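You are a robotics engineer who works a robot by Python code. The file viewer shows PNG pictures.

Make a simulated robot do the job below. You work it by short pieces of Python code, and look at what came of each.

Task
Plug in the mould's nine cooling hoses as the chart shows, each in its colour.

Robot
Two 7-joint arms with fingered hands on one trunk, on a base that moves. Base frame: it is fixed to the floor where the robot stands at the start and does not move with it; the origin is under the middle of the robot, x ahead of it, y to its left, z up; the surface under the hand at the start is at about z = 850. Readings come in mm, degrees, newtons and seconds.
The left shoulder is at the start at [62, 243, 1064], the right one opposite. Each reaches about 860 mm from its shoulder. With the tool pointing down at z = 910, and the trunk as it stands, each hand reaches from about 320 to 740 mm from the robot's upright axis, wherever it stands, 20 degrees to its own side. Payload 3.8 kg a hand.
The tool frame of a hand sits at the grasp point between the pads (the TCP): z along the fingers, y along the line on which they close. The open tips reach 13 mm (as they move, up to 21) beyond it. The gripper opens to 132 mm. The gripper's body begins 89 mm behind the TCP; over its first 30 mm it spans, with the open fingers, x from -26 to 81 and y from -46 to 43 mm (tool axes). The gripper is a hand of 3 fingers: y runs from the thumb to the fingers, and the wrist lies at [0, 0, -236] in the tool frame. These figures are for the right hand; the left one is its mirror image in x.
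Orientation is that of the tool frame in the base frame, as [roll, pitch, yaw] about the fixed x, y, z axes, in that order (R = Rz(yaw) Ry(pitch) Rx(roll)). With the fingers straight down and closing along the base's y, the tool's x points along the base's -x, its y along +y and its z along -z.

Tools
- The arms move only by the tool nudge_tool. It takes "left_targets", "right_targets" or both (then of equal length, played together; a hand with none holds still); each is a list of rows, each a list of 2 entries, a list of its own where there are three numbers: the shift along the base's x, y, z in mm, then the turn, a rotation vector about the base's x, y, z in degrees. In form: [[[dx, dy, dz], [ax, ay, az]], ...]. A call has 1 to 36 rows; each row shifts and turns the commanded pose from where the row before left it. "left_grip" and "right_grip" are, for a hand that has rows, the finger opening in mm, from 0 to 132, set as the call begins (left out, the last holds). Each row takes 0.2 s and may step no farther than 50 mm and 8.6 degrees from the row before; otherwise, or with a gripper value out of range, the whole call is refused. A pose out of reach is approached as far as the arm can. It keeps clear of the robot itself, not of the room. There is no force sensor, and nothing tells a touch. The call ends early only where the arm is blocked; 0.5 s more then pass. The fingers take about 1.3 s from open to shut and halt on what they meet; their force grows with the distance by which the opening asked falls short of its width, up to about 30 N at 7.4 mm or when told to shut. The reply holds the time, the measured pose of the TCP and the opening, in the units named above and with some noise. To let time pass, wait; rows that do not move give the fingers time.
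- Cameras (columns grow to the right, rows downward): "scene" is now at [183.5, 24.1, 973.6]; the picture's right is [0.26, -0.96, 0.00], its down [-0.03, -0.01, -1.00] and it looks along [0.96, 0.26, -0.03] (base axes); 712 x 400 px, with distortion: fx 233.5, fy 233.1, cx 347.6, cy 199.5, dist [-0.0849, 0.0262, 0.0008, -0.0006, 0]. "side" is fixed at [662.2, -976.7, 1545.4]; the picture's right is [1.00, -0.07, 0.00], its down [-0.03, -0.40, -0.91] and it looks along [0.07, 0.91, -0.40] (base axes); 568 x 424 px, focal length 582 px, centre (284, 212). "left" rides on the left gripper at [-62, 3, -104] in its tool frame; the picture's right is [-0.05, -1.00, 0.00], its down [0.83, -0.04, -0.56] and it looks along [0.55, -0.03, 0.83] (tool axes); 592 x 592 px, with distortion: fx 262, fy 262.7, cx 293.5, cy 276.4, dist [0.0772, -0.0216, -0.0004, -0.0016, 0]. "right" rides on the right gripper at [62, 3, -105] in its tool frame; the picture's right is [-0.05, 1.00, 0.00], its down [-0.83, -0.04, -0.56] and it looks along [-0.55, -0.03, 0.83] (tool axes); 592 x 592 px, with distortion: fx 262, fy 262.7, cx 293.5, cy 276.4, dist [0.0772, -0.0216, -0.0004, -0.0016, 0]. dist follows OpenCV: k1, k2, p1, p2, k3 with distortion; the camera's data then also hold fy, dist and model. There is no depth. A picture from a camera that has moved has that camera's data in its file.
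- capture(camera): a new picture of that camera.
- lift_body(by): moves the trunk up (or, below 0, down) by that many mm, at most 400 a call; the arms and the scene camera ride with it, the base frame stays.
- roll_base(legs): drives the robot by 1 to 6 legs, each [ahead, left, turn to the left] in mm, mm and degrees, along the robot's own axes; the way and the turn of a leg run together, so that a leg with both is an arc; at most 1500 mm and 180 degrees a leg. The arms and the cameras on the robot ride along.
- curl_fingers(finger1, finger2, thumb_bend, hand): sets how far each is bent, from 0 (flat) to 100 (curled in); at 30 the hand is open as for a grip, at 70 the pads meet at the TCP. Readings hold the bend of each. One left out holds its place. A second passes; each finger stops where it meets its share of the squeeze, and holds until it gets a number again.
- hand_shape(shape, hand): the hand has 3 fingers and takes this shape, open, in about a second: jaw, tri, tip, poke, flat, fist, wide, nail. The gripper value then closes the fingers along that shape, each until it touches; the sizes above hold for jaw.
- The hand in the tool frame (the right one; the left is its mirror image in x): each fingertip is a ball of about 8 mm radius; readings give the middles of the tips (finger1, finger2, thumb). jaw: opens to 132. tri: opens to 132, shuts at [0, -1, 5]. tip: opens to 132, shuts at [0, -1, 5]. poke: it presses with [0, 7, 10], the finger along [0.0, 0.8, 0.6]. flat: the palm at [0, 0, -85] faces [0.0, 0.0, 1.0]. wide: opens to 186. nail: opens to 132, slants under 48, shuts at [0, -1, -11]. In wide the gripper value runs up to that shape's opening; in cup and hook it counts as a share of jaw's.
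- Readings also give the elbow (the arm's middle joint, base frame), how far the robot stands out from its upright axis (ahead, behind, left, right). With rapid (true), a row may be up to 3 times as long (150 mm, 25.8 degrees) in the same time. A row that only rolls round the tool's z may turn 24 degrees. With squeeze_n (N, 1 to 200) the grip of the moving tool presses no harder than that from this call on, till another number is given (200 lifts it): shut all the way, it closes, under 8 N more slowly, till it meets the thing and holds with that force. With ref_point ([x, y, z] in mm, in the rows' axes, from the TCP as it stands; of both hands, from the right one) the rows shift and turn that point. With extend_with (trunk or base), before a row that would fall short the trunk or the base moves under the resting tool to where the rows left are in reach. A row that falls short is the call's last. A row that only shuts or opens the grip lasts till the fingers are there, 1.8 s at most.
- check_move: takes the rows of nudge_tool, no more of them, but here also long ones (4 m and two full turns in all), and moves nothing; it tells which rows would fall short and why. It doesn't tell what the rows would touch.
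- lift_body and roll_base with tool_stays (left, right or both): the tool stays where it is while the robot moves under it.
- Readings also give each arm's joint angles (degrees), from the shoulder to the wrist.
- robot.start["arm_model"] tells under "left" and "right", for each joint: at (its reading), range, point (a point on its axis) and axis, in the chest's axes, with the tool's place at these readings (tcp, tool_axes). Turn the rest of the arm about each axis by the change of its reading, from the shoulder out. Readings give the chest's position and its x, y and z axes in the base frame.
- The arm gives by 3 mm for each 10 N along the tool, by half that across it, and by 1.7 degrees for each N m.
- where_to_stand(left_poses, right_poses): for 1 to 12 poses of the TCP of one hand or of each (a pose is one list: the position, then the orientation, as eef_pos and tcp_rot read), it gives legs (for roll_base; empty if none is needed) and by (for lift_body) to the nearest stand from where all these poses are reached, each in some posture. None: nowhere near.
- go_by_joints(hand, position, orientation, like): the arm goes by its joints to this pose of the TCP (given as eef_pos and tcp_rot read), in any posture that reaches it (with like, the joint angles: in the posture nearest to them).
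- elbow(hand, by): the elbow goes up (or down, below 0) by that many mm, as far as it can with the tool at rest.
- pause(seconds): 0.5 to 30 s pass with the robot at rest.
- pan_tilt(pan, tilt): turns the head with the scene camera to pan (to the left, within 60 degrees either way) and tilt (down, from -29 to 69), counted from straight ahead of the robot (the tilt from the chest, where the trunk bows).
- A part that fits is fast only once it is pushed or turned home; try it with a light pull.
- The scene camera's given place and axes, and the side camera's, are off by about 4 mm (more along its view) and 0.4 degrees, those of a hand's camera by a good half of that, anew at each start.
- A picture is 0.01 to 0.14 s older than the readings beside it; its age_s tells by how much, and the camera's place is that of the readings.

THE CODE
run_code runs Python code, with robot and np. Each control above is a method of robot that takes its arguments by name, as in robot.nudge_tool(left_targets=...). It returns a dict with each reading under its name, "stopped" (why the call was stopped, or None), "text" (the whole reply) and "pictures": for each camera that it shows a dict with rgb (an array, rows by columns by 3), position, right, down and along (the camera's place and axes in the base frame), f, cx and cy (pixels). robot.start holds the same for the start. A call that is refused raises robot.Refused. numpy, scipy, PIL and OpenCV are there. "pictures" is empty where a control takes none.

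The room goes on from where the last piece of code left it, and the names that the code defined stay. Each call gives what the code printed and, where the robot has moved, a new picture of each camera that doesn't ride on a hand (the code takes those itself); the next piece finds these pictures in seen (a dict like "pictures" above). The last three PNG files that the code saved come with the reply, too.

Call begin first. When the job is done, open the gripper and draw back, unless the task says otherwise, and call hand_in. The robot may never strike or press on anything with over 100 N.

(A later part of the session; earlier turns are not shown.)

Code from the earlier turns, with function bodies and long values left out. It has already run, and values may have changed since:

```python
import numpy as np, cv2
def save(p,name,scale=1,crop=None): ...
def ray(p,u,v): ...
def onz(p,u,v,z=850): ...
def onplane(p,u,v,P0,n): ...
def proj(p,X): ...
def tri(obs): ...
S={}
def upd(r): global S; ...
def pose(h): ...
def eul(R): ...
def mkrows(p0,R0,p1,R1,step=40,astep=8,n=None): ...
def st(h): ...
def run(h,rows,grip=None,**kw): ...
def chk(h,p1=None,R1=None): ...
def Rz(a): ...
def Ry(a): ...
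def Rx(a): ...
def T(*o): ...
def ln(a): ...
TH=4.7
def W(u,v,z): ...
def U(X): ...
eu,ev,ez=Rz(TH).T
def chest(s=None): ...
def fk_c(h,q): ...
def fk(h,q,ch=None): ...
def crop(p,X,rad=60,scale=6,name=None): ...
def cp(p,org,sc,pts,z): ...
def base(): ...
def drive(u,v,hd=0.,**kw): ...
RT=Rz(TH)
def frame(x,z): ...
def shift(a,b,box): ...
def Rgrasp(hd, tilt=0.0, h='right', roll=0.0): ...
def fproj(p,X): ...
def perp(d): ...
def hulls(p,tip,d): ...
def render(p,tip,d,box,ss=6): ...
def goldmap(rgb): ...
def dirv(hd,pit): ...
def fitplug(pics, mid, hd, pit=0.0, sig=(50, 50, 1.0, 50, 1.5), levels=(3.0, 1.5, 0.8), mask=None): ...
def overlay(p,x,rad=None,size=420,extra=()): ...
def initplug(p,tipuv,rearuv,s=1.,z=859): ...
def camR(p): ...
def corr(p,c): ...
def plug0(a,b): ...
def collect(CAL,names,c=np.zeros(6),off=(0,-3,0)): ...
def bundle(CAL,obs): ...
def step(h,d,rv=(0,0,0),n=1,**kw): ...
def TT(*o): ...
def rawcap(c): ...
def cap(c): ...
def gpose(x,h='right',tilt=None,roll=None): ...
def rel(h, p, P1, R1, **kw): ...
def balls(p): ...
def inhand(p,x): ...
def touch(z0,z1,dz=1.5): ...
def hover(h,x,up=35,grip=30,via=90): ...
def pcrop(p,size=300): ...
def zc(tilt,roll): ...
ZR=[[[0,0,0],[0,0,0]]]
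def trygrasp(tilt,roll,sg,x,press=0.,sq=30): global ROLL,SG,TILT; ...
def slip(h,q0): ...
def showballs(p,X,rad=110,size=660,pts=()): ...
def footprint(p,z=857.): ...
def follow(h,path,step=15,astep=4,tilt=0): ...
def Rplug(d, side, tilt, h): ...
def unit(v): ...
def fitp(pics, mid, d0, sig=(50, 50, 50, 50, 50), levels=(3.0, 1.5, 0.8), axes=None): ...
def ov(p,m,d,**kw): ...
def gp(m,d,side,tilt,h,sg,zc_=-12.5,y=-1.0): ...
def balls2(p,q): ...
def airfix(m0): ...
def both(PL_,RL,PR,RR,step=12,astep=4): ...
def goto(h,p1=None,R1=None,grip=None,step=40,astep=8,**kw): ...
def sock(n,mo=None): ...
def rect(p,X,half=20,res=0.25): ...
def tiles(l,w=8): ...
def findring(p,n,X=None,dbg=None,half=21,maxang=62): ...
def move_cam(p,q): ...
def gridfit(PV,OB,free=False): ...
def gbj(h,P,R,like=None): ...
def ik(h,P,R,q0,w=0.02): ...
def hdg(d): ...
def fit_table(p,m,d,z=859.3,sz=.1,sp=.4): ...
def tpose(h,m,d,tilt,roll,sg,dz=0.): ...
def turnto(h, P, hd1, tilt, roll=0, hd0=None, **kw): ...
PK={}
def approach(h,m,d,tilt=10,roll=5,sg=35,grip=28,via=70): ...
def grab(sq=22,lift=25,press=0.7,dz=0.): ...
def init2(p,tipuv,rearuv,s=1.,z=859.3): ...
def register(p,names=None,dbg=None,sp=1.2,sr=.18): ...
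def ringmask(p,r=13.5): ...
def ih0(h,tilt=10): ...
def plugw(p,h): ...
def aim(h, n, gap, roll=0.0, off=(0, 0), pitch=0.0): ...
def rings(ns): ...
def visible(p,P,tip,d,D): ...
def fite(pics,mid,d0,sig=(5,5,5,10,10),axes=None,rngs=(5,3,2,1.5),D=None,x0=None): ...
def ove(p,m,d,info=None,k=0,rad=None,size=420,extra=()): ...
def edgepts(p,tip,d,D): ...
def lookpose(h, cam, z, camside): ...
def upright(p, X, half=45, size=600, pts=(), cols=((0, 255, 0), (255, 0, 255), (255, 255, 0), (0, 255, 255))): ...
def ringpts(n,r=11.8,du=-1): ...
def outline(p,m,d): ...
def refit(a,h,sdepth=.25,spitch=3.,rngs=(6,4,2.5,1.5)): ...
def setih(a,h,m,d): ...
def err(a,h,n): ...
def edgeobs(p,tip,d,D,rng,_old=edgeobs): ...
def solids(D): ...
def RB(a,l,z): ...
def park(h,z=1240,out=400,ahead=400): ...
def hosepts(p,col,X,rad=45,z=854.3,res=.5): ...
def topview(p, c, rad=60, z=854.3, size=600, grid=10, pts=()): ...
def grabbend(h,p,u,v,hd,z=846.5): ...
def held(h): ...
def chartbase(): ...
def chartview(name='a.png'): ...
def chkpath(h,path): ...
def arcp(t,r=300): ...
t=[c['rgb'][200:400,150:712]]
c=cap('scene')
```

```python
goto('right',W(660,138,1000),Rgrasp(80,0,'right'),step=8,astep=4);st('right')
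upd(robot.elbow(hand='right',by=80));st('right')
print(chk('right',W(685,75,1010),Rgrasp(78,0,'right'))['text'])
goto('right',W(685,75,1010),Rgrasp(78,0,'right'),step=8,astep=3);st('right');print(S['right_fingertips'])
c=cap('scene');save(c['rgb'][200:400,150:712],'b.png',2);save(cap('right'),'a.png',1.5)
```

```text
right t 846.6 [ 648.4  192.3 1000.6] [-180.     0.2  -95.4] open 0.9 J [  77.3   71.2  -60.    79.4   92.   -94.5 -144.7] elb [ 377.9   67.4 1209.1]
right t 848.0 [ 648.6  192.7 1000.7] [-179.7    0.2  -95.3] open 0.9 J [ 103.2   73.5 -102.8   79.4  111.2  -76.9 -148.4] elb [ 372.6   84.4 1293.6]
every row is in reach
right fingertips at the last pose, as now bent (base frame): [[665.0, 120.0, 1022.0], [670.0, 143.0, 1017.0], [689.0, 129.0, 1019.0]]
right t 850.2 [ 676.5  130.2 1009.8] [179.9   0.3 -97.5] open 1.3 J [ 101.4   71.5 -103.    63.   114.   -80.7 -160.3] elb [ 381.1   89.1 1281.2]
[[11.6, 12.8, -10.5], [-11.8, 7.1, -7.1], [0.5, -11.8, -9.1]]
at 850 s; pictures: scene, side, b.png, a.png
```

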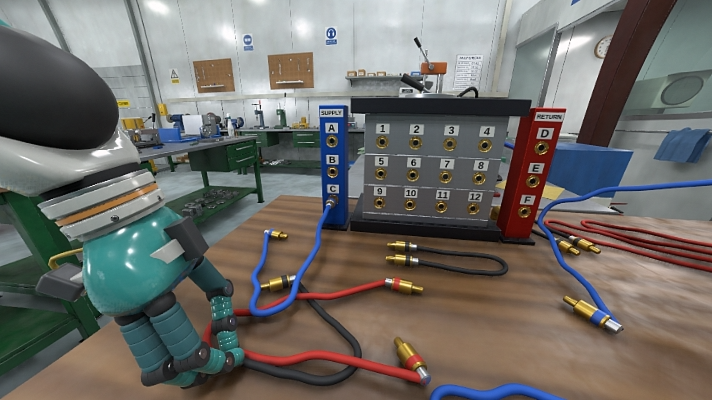

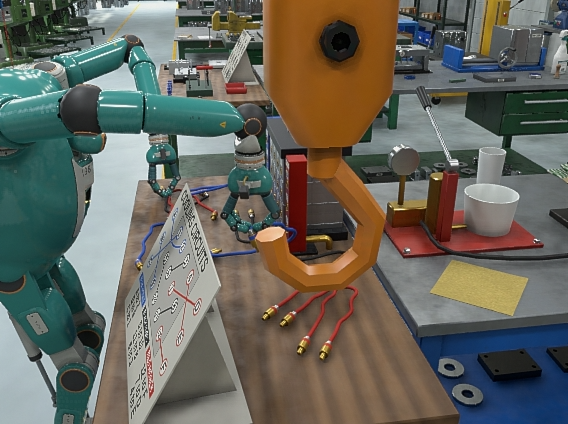

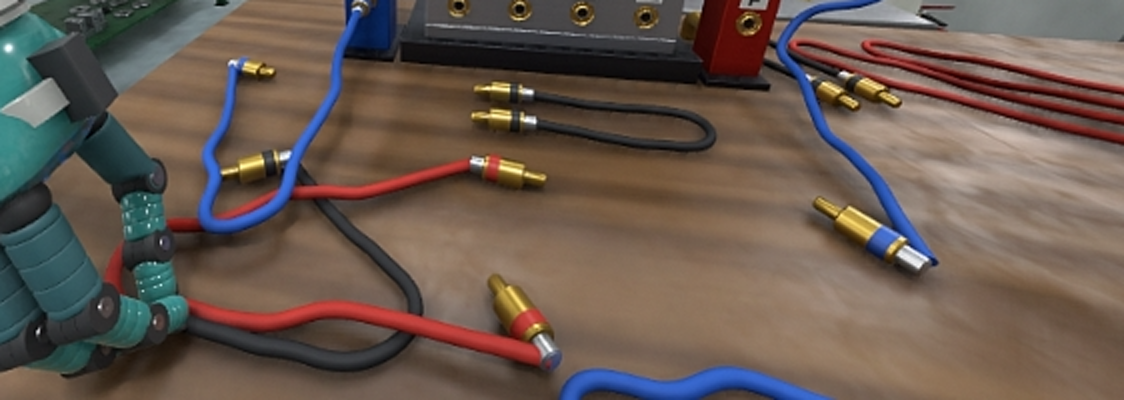

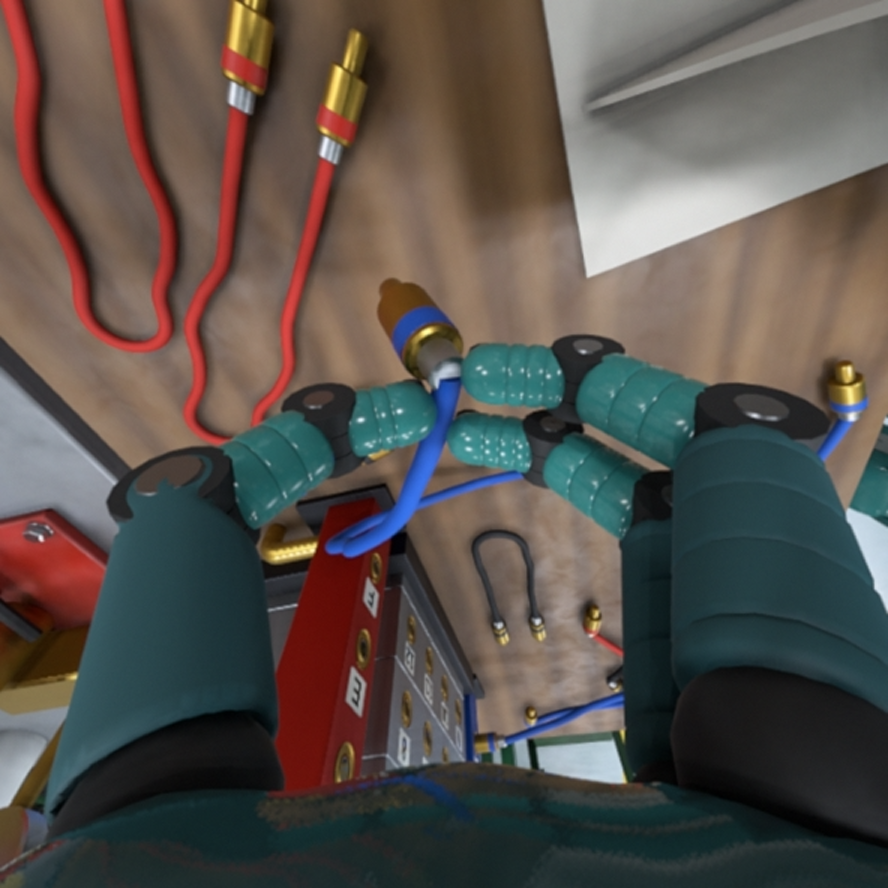

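```python
goto('right',W(665,165,975),Rgrasp(30,0,'right'),step=10,astep=5);st('right')
goto('right',W(665,170,905),None,step=10)
goto('right',W(665,190,885),None,step=8);goto('right',W(665,212,856),None,step=8);st('right')
t=[cap('right')['rgb']]
run('right',ZR,grip=30);step('right',[0,0,45],n=4);goto('right',W(650,260,1060),Rgrasp(0,0,'right'),step=30)
run('left',ZR,grip=24);step('left',[0,0,60],n=4);goto('left',W(500,680,1080),Rgrasp(-60,0,'left'),step=30)
p=cap('right');save(topview(p,(700,260),rad=220,z=858,size=880,grid=50),'a.png')
p=cap('left');save(topview(p,(560,600),rad=220,z=858,size=880,grid=50),'b.png')
```

```text
right t 854.3 [648.6 219.5 975.4] [ 179.9   -0.1 -145. ] open 1.3 J [ 104.7   70.1 -107.5   80.9  112.4  -72.2  -95.4] elb [ 386.1  101.5 1293.2]
!! SHORT right 7.3 0.7 [95.0, 60.2, -109.6, 80.1, 108.3, -59.2, -88.4]
right t 859.0 [648.7 268.2 862.1] [ 179.8    0.6 -144.8] open 3.3 J [  95.    60.2 -109.6   80.1  108.3  -59.2  -88.4] elb [ 423.3  130.8 1239.7]
at 869 s; pictures: scene, side, a.png, b.png
```

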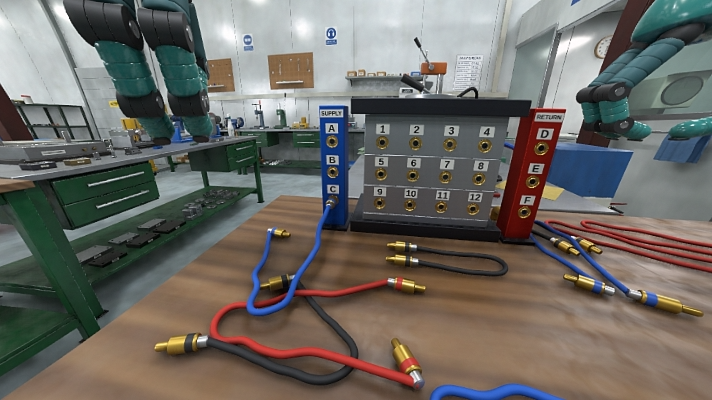

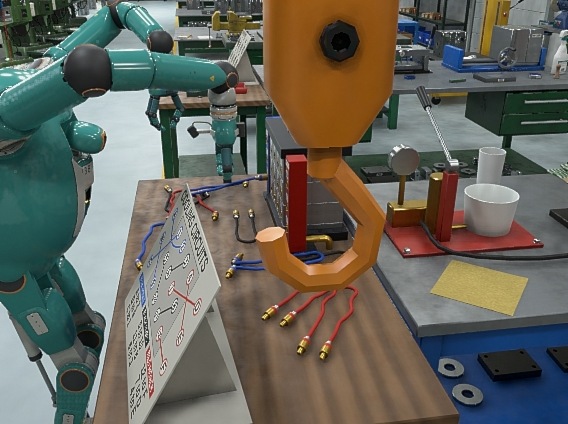

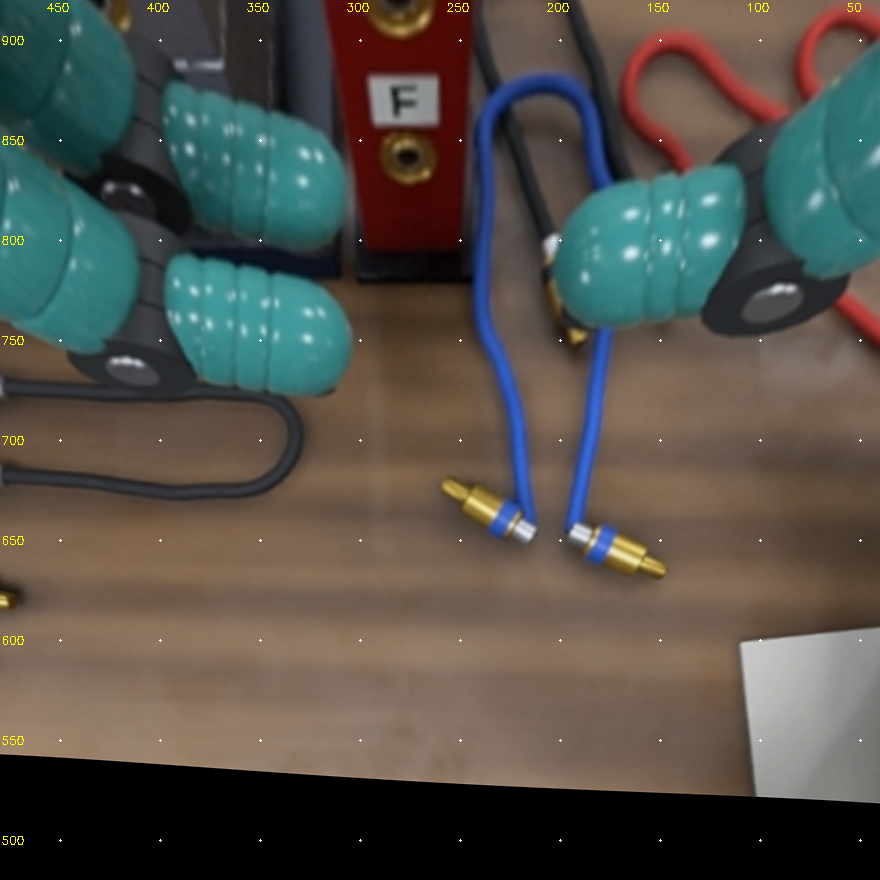

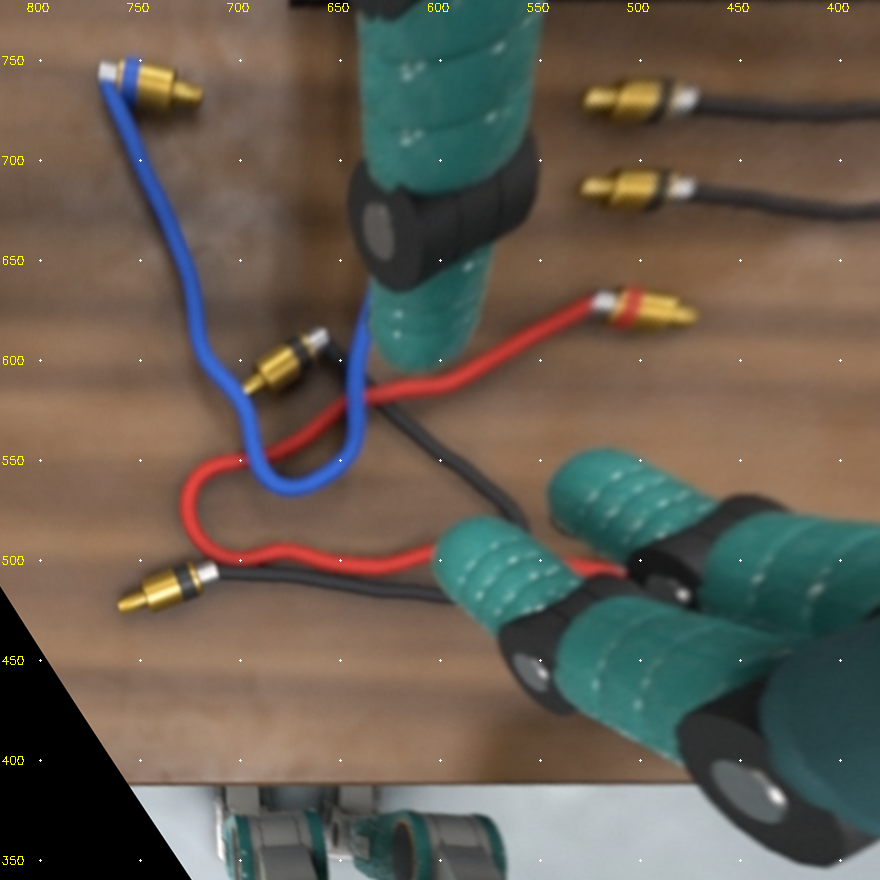

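```python
upd(robot.hand_shape(shape='nail',hand='left'));run('left',ZR,grip=40)
goto('left',W(520,760,1120),Rgrasp(0,10,'left'),step=35)
def md(u,v,hd): return W(u,v,859.3),Rz(TH+hd)@np.array([1.,0,0])
m,d=md(625,500,-100)
turnto('right',W(625,500,1000),-100,10,5,hd0=0,step=30)
t=approach('right',m,d);st('right');save(np.hstack(t),'a.png',1.5)
```

```text
hi [625.1  504.29 859.22] -99.7 0.27
lo [625.36 504.12 859.11] -99.4 0.43
right t 879.7 [581.1 554.5 872.3] [175.2  10.   84. ] open 27.3 J [ 117.6   15.5 -125.5   75.9  122.4  -56.4   75.7] elb [ 443.2  396.6 1285.3]
at 880 s; pictures: scene, side, a.png
```

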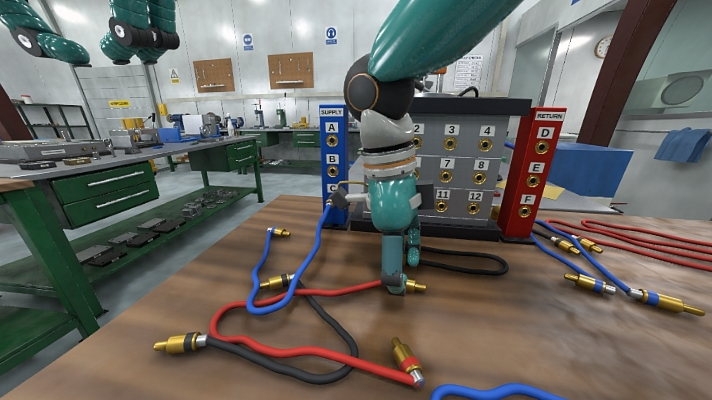

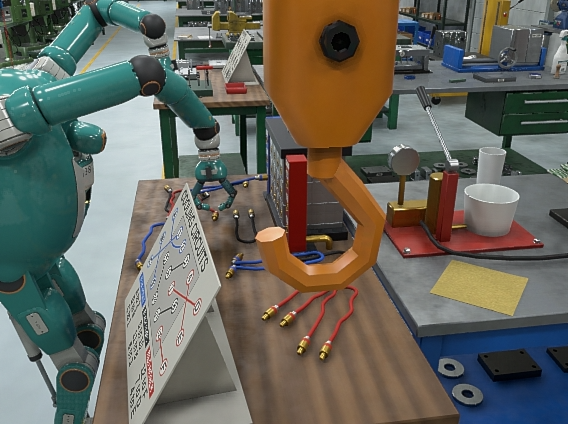

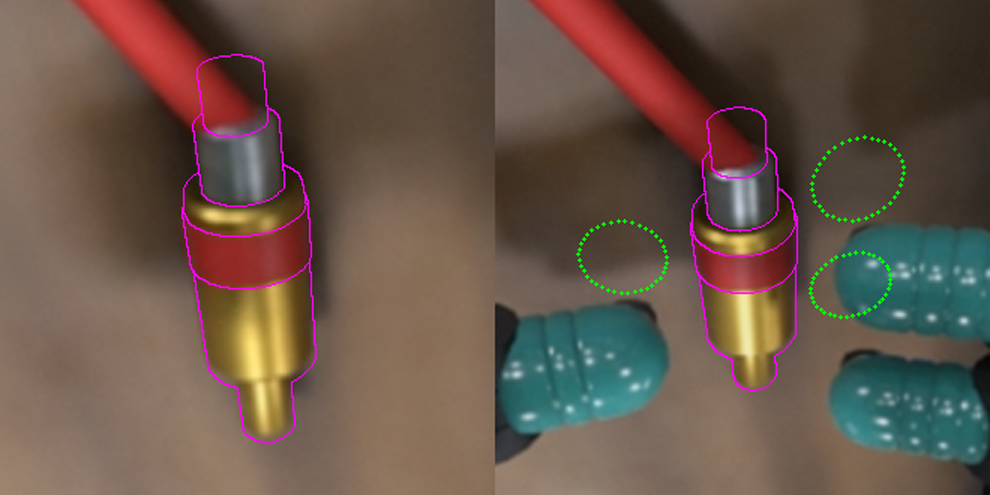

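```python
t=grab(sq=25,lift=25);QR={'right':PK['q']};ih0('right');save(np.hstack(t),'a.png',1.5)
goto('right',W(650,400,930),Rgrasp(-60,10,'right',5),step=10,astep=4);q,w,cc=slip('right',QR['right']);print('slip',w,cc,S['right_opening'])
goto('left',W(500,530,1000),Rgrasp(15,10,'left',-5),step=30);st('left')
p=cap('left');save(topview(p,(540,540),rad=120,z=859,size=720,grid=20),'b.png')
```

```text
at [623.16 504.08 859.08] -99.4 0.41 z 851.5 851.2
z 849.3 10.2 [[12.6, 11.3, -11.1], [-12.5, 13.0, -10.0], [0.2, -16.4, -11.5]]
8.6 [[11.9, 10.2, -10.4], [-12.0, 11.8, -10.2], [-0.9, -15.1, -11.5]]
slip [ 0.53 -0.23] 0.9086437543760387 8.5
left t 891.4 [ 454.6  568.  1000.5] [175.2 -10.2  20.7] open 40.8 J [ 128.9   39.9 -106.4  120.3  100.7  -55.7   25.1] elb [ 368.9  823.6 1388.5]
at 891 s; pictures: scene, side, a.png, b.png
```

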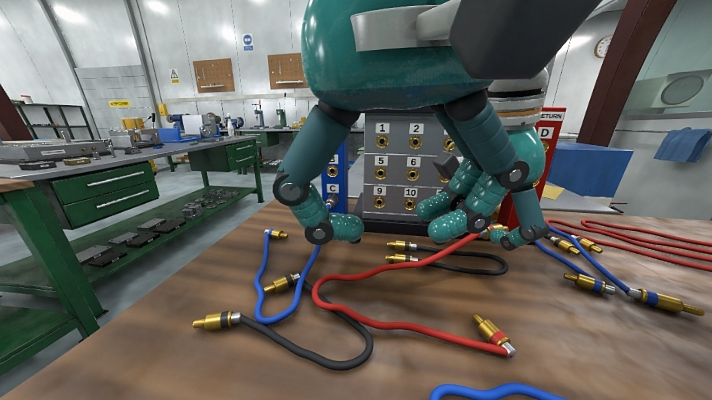

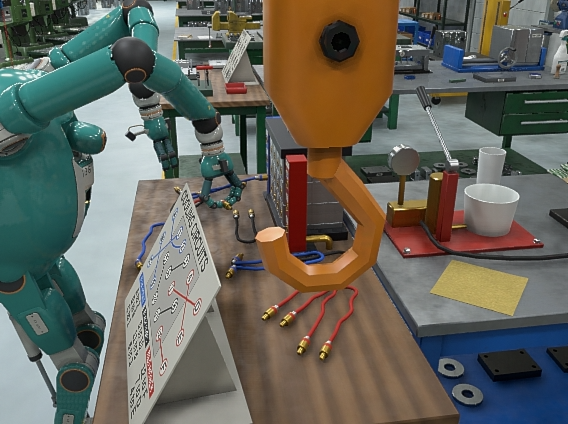

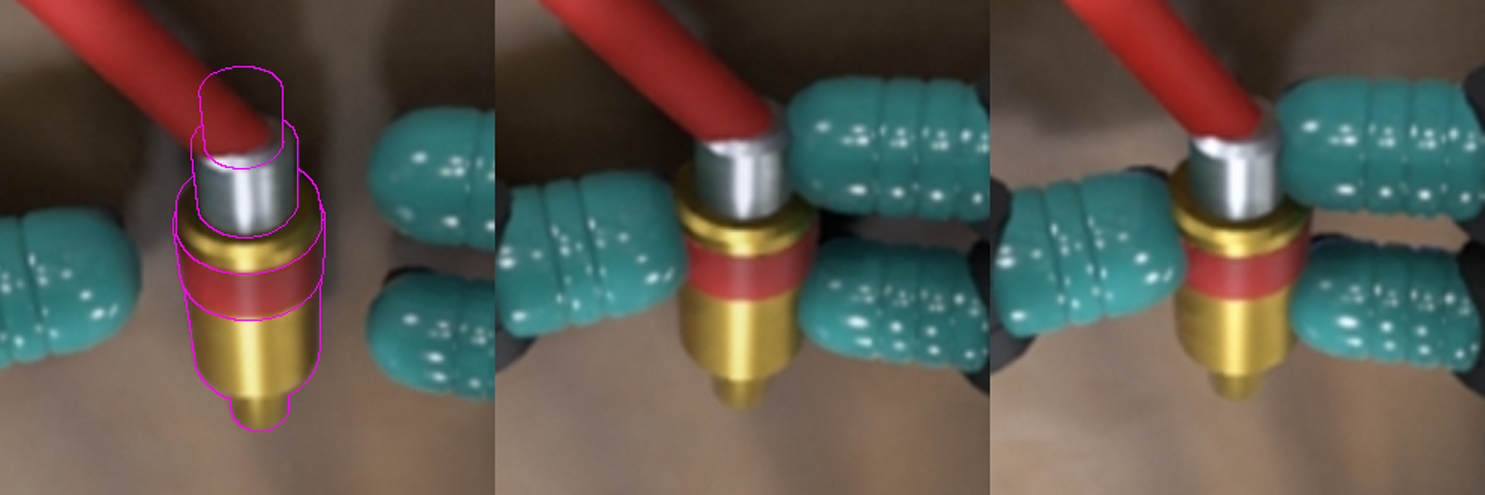

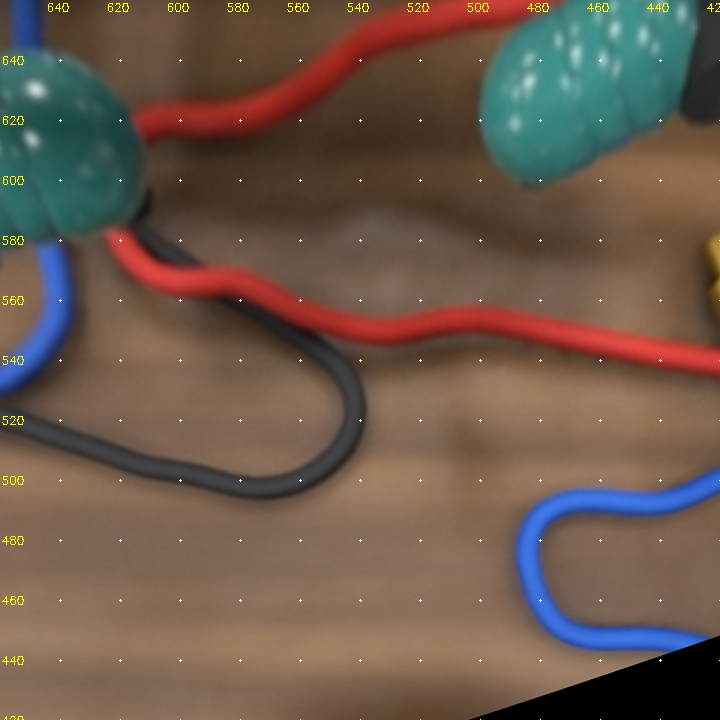

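```python
goto('right',W(675,405,890),Rgrasp(-85,10,'right',-8),step=10,astep=4);q,w,cc=slip('right',QR['right']);print('slip',w,cc);st('right')
c=cap('scene');save(topview(c,(580,430),rad=100,z=859,size=500,grid=20),'a.png')
m,d=md(565,415,25);P,R=tpose('left',m,d,10,5,35)
print(chkpath('left',[(P+[0,0,110],R),(P,R)]))
goto('left',P+[0,0,110],R,step=25);st('left');p=cap('left');save(topview(p,(580,430),rad=100,z=859,size=500,grid=20),'b.png');save(p,'c.png',1.3)
```

```text
slip [-0.31 -0.06] 0.9756208002719235
right t 893.6 [638.1 458.2 891.3] [-172.1    9.8  100.9] open 8.5 J [ 109.6   25.6 -123.1   62.1  127.4  -70.3   37.1] elb [ 462.   329.3 1261. ]
every row is in reach
left fingertips at the last pose, as now bent (base frame): [[528.0, 426.0, 861.0], [548.0, 438.0, 865.0], [510.0, 481.0, 858.0]]
left t 895.3 [526.5 457.  959.3] [175.  -10.   30.8] open 40.8 J [ 121.7   16.6 -104.    87.6  105.8  -60.4   25.3] elb [ 400.8  709.8 1323.1]
at 895 s; pictures: scene, side, a.png, b.png, c.png
```

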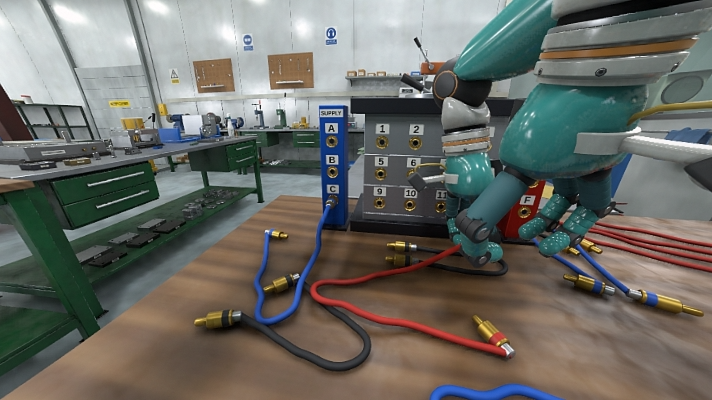

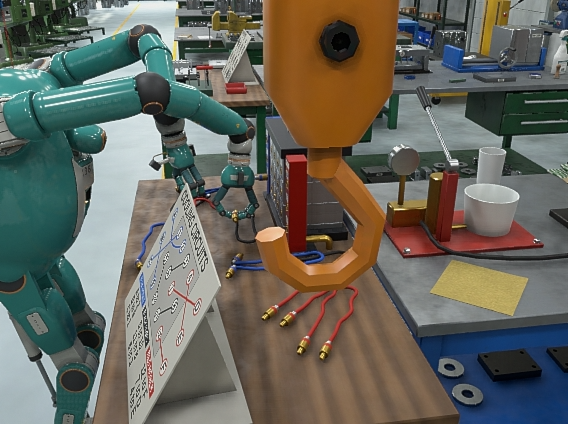

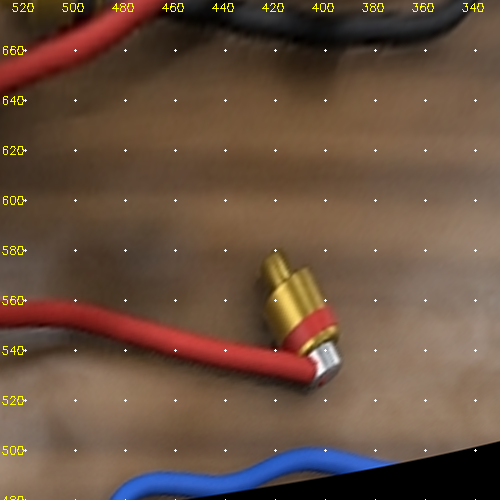

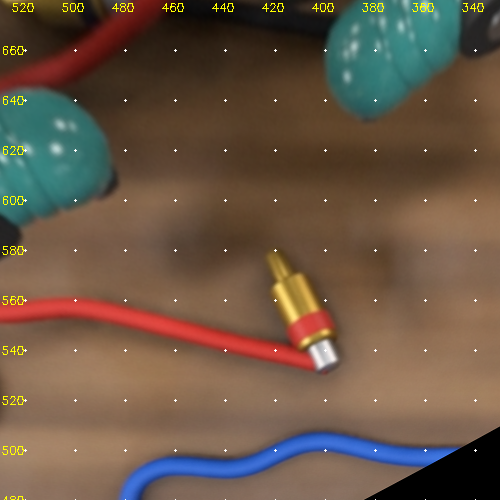

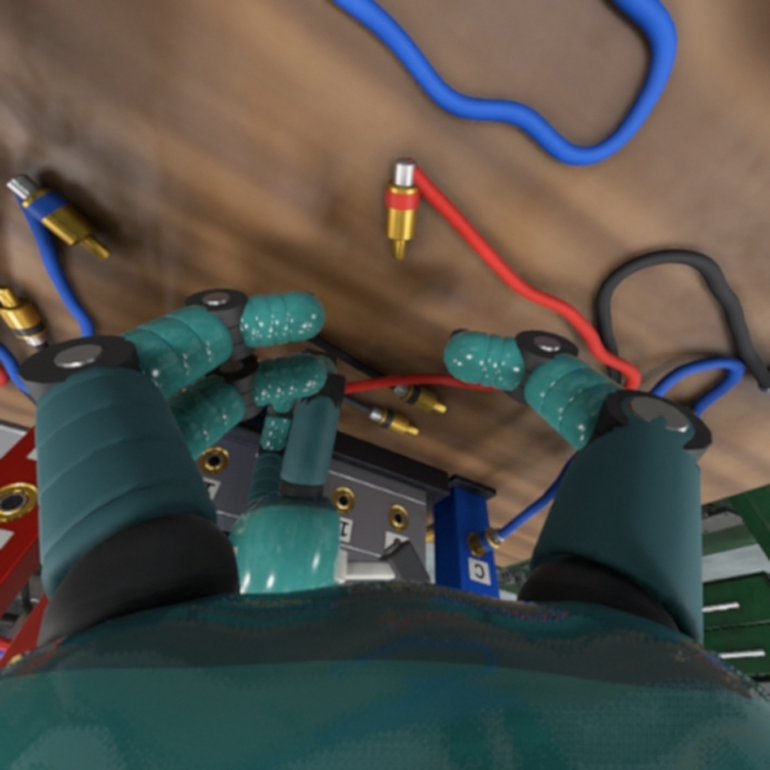

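```python
def unfold(h,p,m,d,dh,sg=12,lat=7.,zz=847.5,grip=28):
    # push the plug's nose round its ferrule with the thumb (dh in degrees, toward the fingers' side)
    hd=hdg(d);piv=m-24*d;piv[2]=zz;s=1 if h=='left' else -1
    def PR(a):
        dd=Rz(TH+hd+a)@np.array([1.,0,0]);lf=np.cross(ez,dd);return piv+(54-sg)*dd-s*lat*lf,Rgrasp(hd+a,0,h)
    P,R=PR(0);rel(h,p,P+[0,0,25],R,grip=grip,step=20);p=cap(h);t=[showballs(p,m,rad=90,size=330,pts=footprint(p))]
    rel(h,p,P,R,step=9);n=int(np.ceil(abs(dh)/7));rows=[]
    for i in range(n): a,b=PR(dh*i/n),PR(dh*(i+1)/n);rows+=mkrows(*a,*b,n=1)
    run(h,rows);p=cap(h);t.append(showballs(p,piv+24*(Rz(dh)@d),rad=90,size=330));step(h,[0,0,40],n=3)
    dd=Rz(dh*0.9)@d;piv[2]=859.3;return t,piv+24*dd,dd
m,d,e=fit_table(p,*md(559,411,24));print(U(m),hdg(d),e)
goto('right',W(683,405,900),None,step=8)
t,m,d=unfold('left',p,m,d,-62)
t+=approach('left',m,d,via=55);st('left');save(np.hstack(t),'a.png',1.3)
```

```text
[553.8  408.25 859.25] 26.447953761262003 0.2605444939705845
crop origin [222.37 122.01] scale 1.8333333333333333
crop origin [220.77 134.86] scale 1.8333333333333333
hi [557.52 389.47 859.2 ] -16.6 1.42
lo [567.94 388.87 859.27] -19.4 0.65
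left t 903.5 [520.7 432.4 871.3] [175.   -9.9 -10.8] open 31.3 J [ 109.7   13.5 -104.    85.3   95.3  -52.1  -12.8] elb [ 424.   714.1 1243.4]
at 903 s; pictures: scene, side, a.png
```

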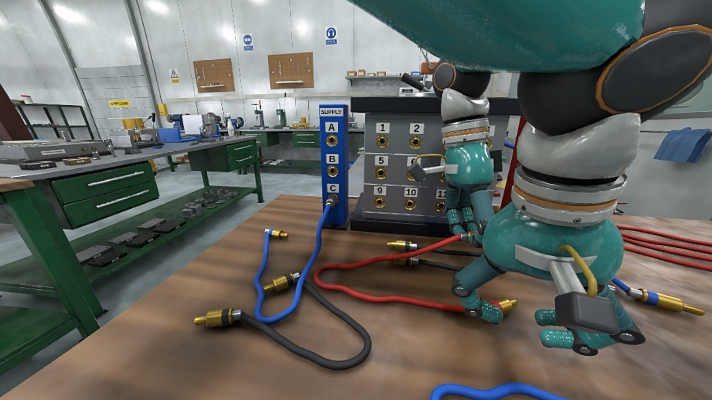

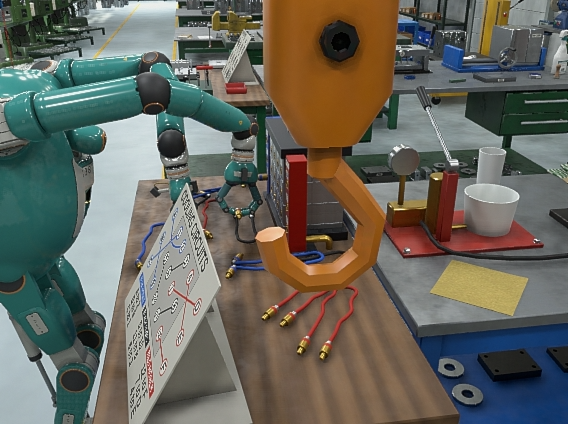

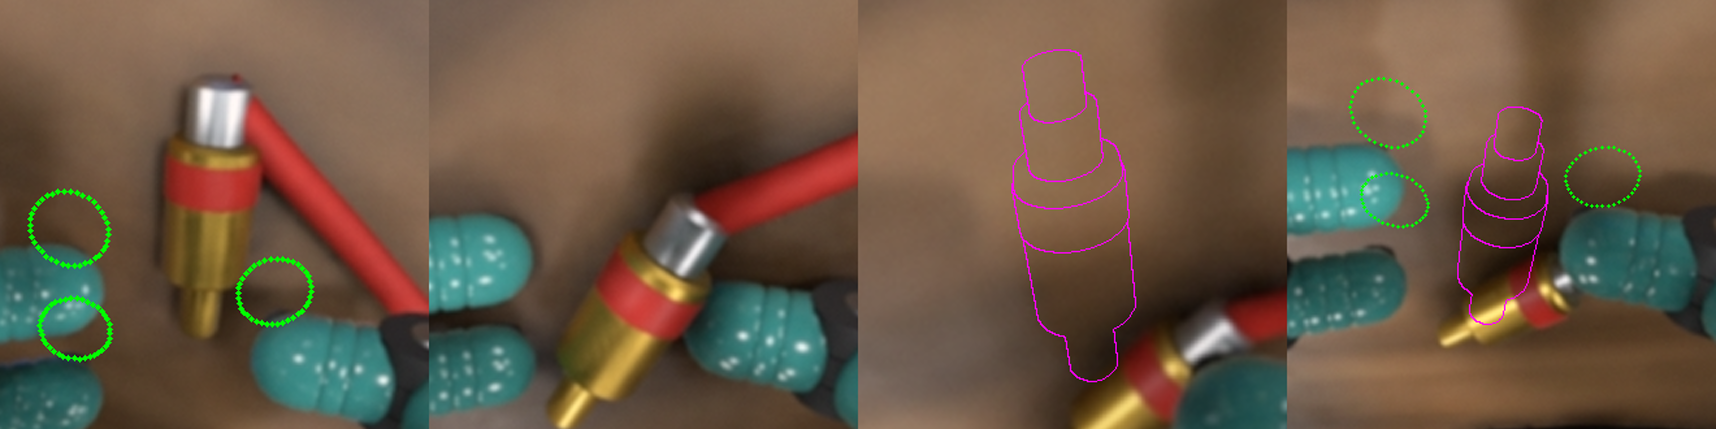

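```python
step('left',[0,0,60],n=3);goto('left',W(470,700,1100),Rgrasp(0,10,'left'),step=35)
goto('right',W(640,400,1000),Rgrasp(-30,10,'right',5),step=10,astep=4);q,w,cc=slip('right',QR['right']);print('slip',w,cc)
t=[cap('scene')['rgb']]
goto('right',W(610,420,1150),Rgrasp(0,10,'right',5),step=10,astep=4);q,w,cc=slip('right',QR['right']);print('slip',w,cc)
t.append(cap('scene')['rgb']);save(np.vstack(t),'a.png',1.3);save(q,'b.png',1.3);st('right')
```

```text
slip [-0.42 -0.65] 0.9032394371854359
slip [ 0.14 -0.27] 0.9679637676605914
right t 914.6 [ 574.1  469.  1150. ] [ 175.3    9.5 -176.4] open 8.4 J [ 133.1   57.  -104.8   97.5  121.8  -72.4  -30.7] elb [ 377.6  193.7 1411.4]
at 915 s; pictures: scene, side, a.png, b.png
```

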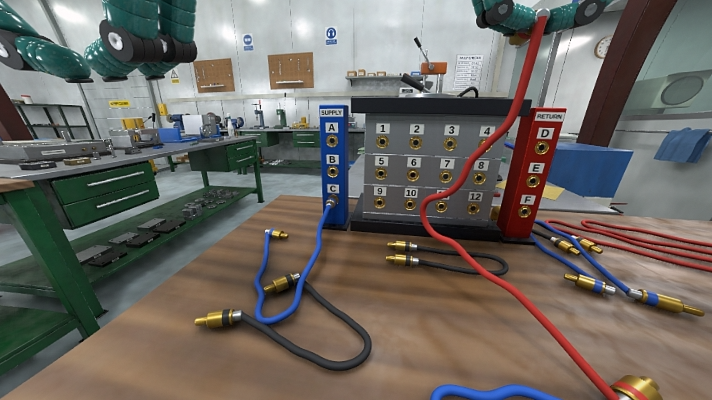

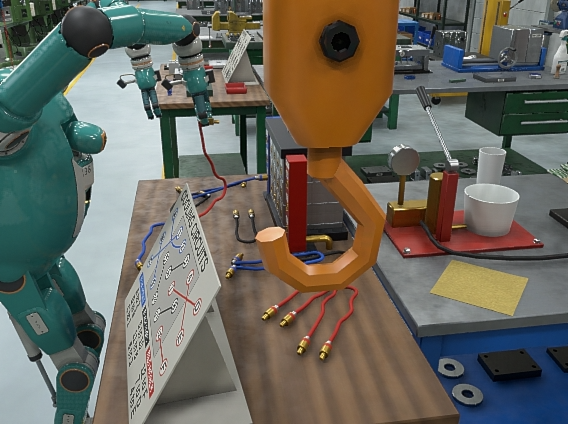

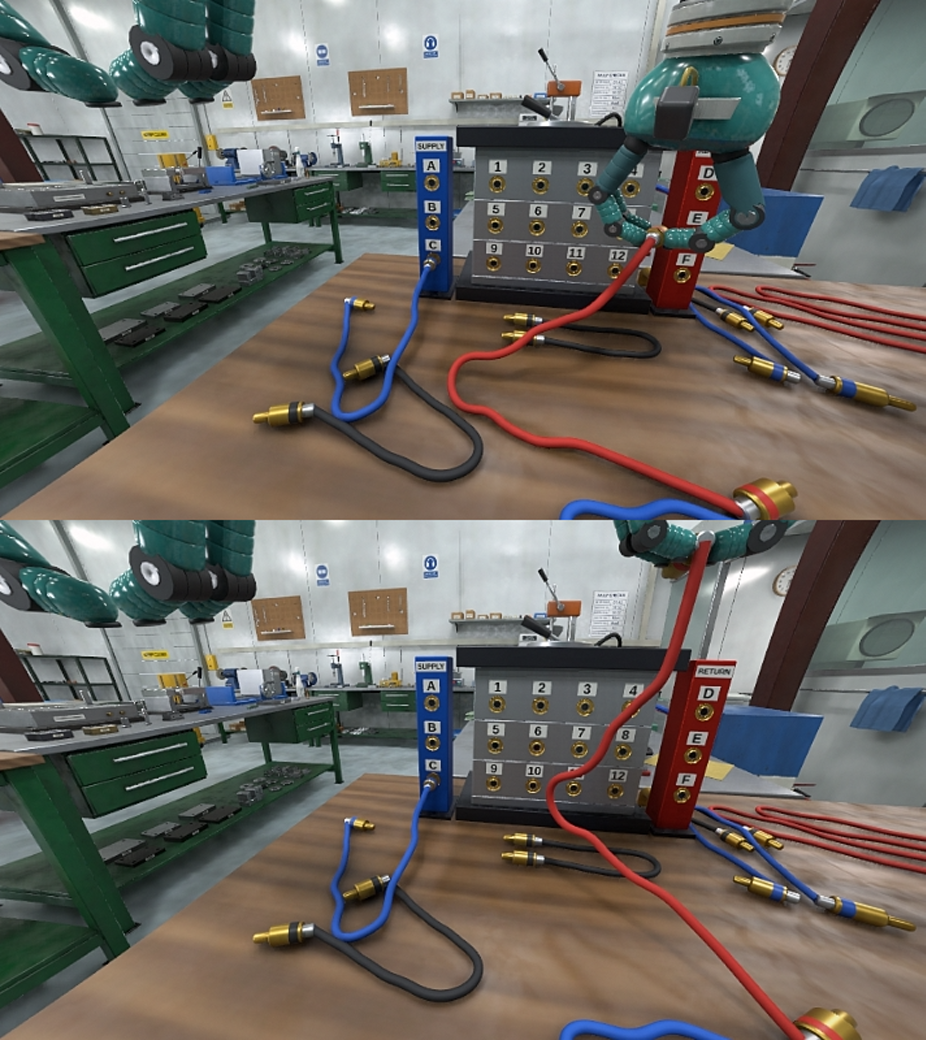

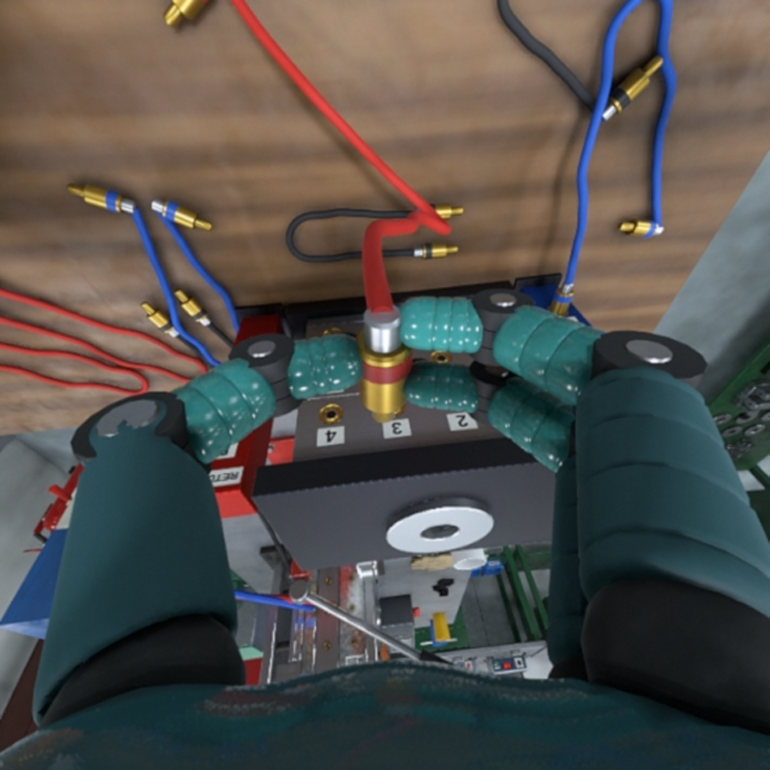

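```python
c=cap('scene');save(topview(c,(520,350),rad=100,z=859,size=500,grid=20),'a.png')
goto('right',W(660,400,1150),Rgrasp(0,-5,'right',15),step=10,astep=4);upd(robot.pause(seconds=1.5))
c=cap('scene');save(topview(c,(520,350),rad=100,z=859,size=500,grid=20),'b.png')
```

```text
at 918 s; pictures: scene, side, a.png, b.png
```

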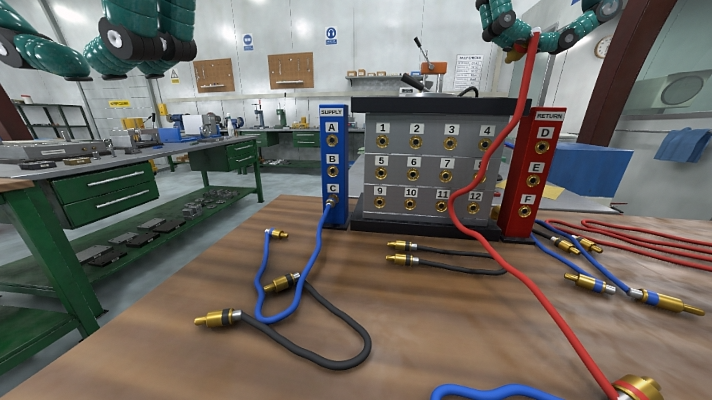

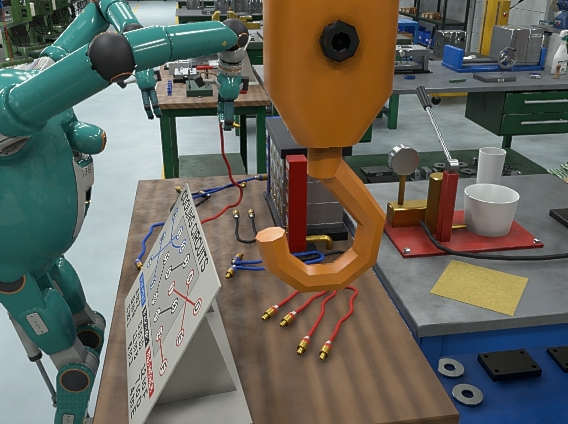

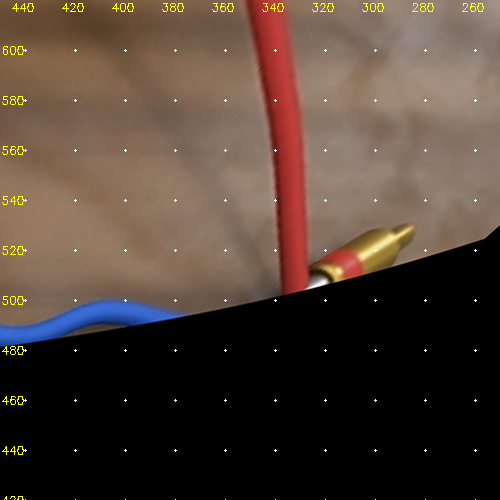

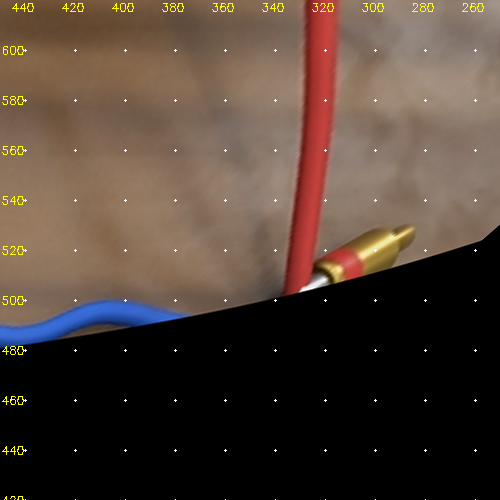

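```python
def Rp(hd,pitch,h,roll=0.,tilt=10):
    # plug heading hd, nose-up by pitch
    return Rz(TH+hd)@Ry(-pitch)@Rz(-TH)@Rgrasp(0,tilt,h,roll)
path=[(W(580,360,1220),Rp(10,25,'right',5)),(W(580,360,1320),Rp(20,50,'right',5)),(W(600,400,1420),Rp(25,70,'right',5))]
print(chkpath('right',path))
for P,R in path:
    goto('right',P,R,step=10,astep=3);q,w,cc=slip('right',QR['right']);print('slip',w,cc,S['right_opening'])
st('right')
t=[]
for i in range(4):
    c=cap('scene');t.append(c['rgb'][:,330:620]);upd(robot.pause(seconds=0.5))
save(np.hstack(t),'a.png',1.4)
```

```text
every row is in reach
right fingertips at the last pose, as now bent (base frame): [[550.0, 449.0, 1409.0], [554.0, 453.0, 1433.0], [565.0, 429.0, 1421.0]]
slip [-0.01 -0.18] 0.8884161058823088 8.4
slip [-0.44 -0.26] 0.931644634212749 8.4
slip [0.58 0.2 ] 0.80226830774324 8.4
right t 927.1 [ 564.6  446.1 1421.6] [ 170.2   79.8 -155.3] open 8.4 J [143.   90.2 -92.  124.7  75.5 -40.2 -27.6] elb [ 250.5   53.8 1386.3]
at 929 s; pictures: scene, side, a.png
```

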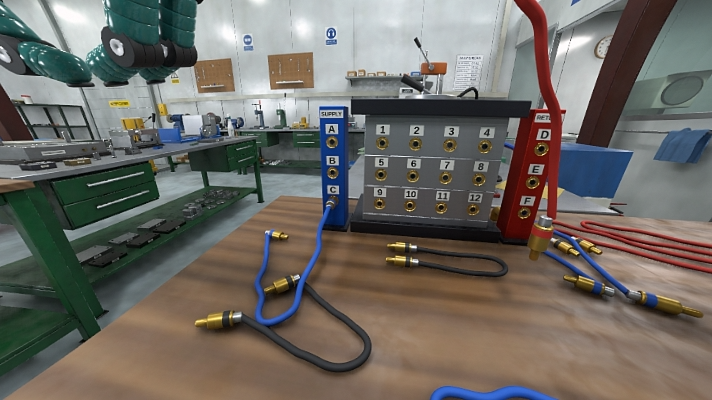

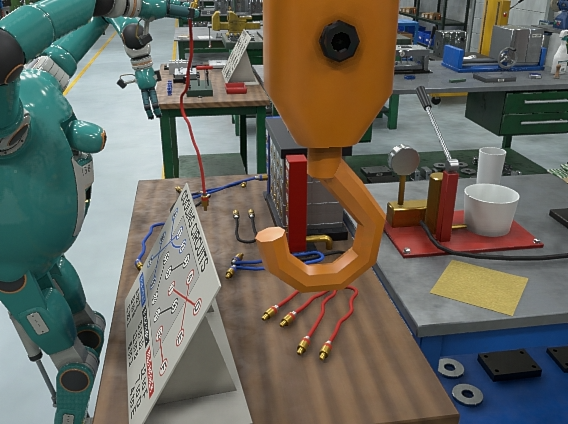

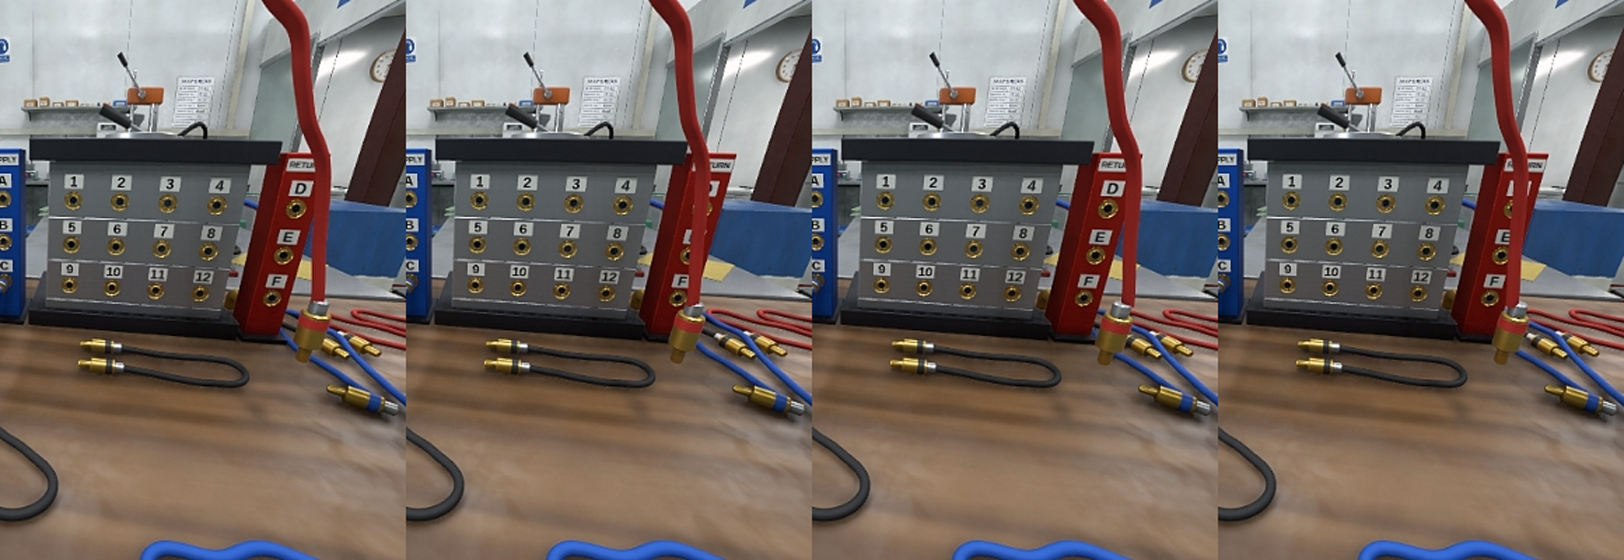

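```python
goto('right',W(600,410,1500),Rp(25,75,'right',5),step=8,astep=3);st('right')
RL=Rp(105,-90,'left',0);Pl=W(585,490,1020)
print(RT.T@RL);q,e,el=ik('left',Pl,RL,S['left_joint angles']);print(q,e,U(el))
print(chkpath('left',[(W(520,620,1080),Rp(60,-40,'left')),(Pl,RL)]))
goto('left',W(520,620,1080),Rp(60,-40,'left'),step=30);goto('left',Pl,RL,step=25);st('left')
t=[]
for i in range(6):
    p=cap('left');t.append(p['rgb'][100:400,200:400]);upd(robot.pause(seconds=0.5))
save(np.hstack(t),'a.png',1.3);save(p,'b.png',1.3)
```

```text
right t 931.8 [ 565.7  458.8 1500.2] [ 164.2   84.9 -161.1] open 8.4 J [146.5  85.3 -89.3 114.7  79.8 -40.9 -32. ] elb [ 257.3   70.9 1408.5]
[[-0.04  0.97  0.25]
 [ 0.17  0.26 -0.95]
 [-0.98 -0.   -0.17]]
[ 61.79  58.47 -69.03 114.37 148.49  -6.55  12.62] 0.021076322487974544 [ 391.35  977.24 1114.14]
every row is in reach
left fingertips at the last pose, as now bent (base frame): [[559.0, 553.0, 1036.0], [558.0, 557.0, 1012.0], [516.0, 540.0, 1024.0]]
left t 936.4 [ 544.9  538.4 1021.7] [179.6  80.1 109.5] open 29.0 J [ 61.6  58.7 -67.9 114.9 142.2  -6.6  18.9] elb [ 310.  1007.  1113.8]
at 940 s; pictures: scene, side, a.png, b.png
```

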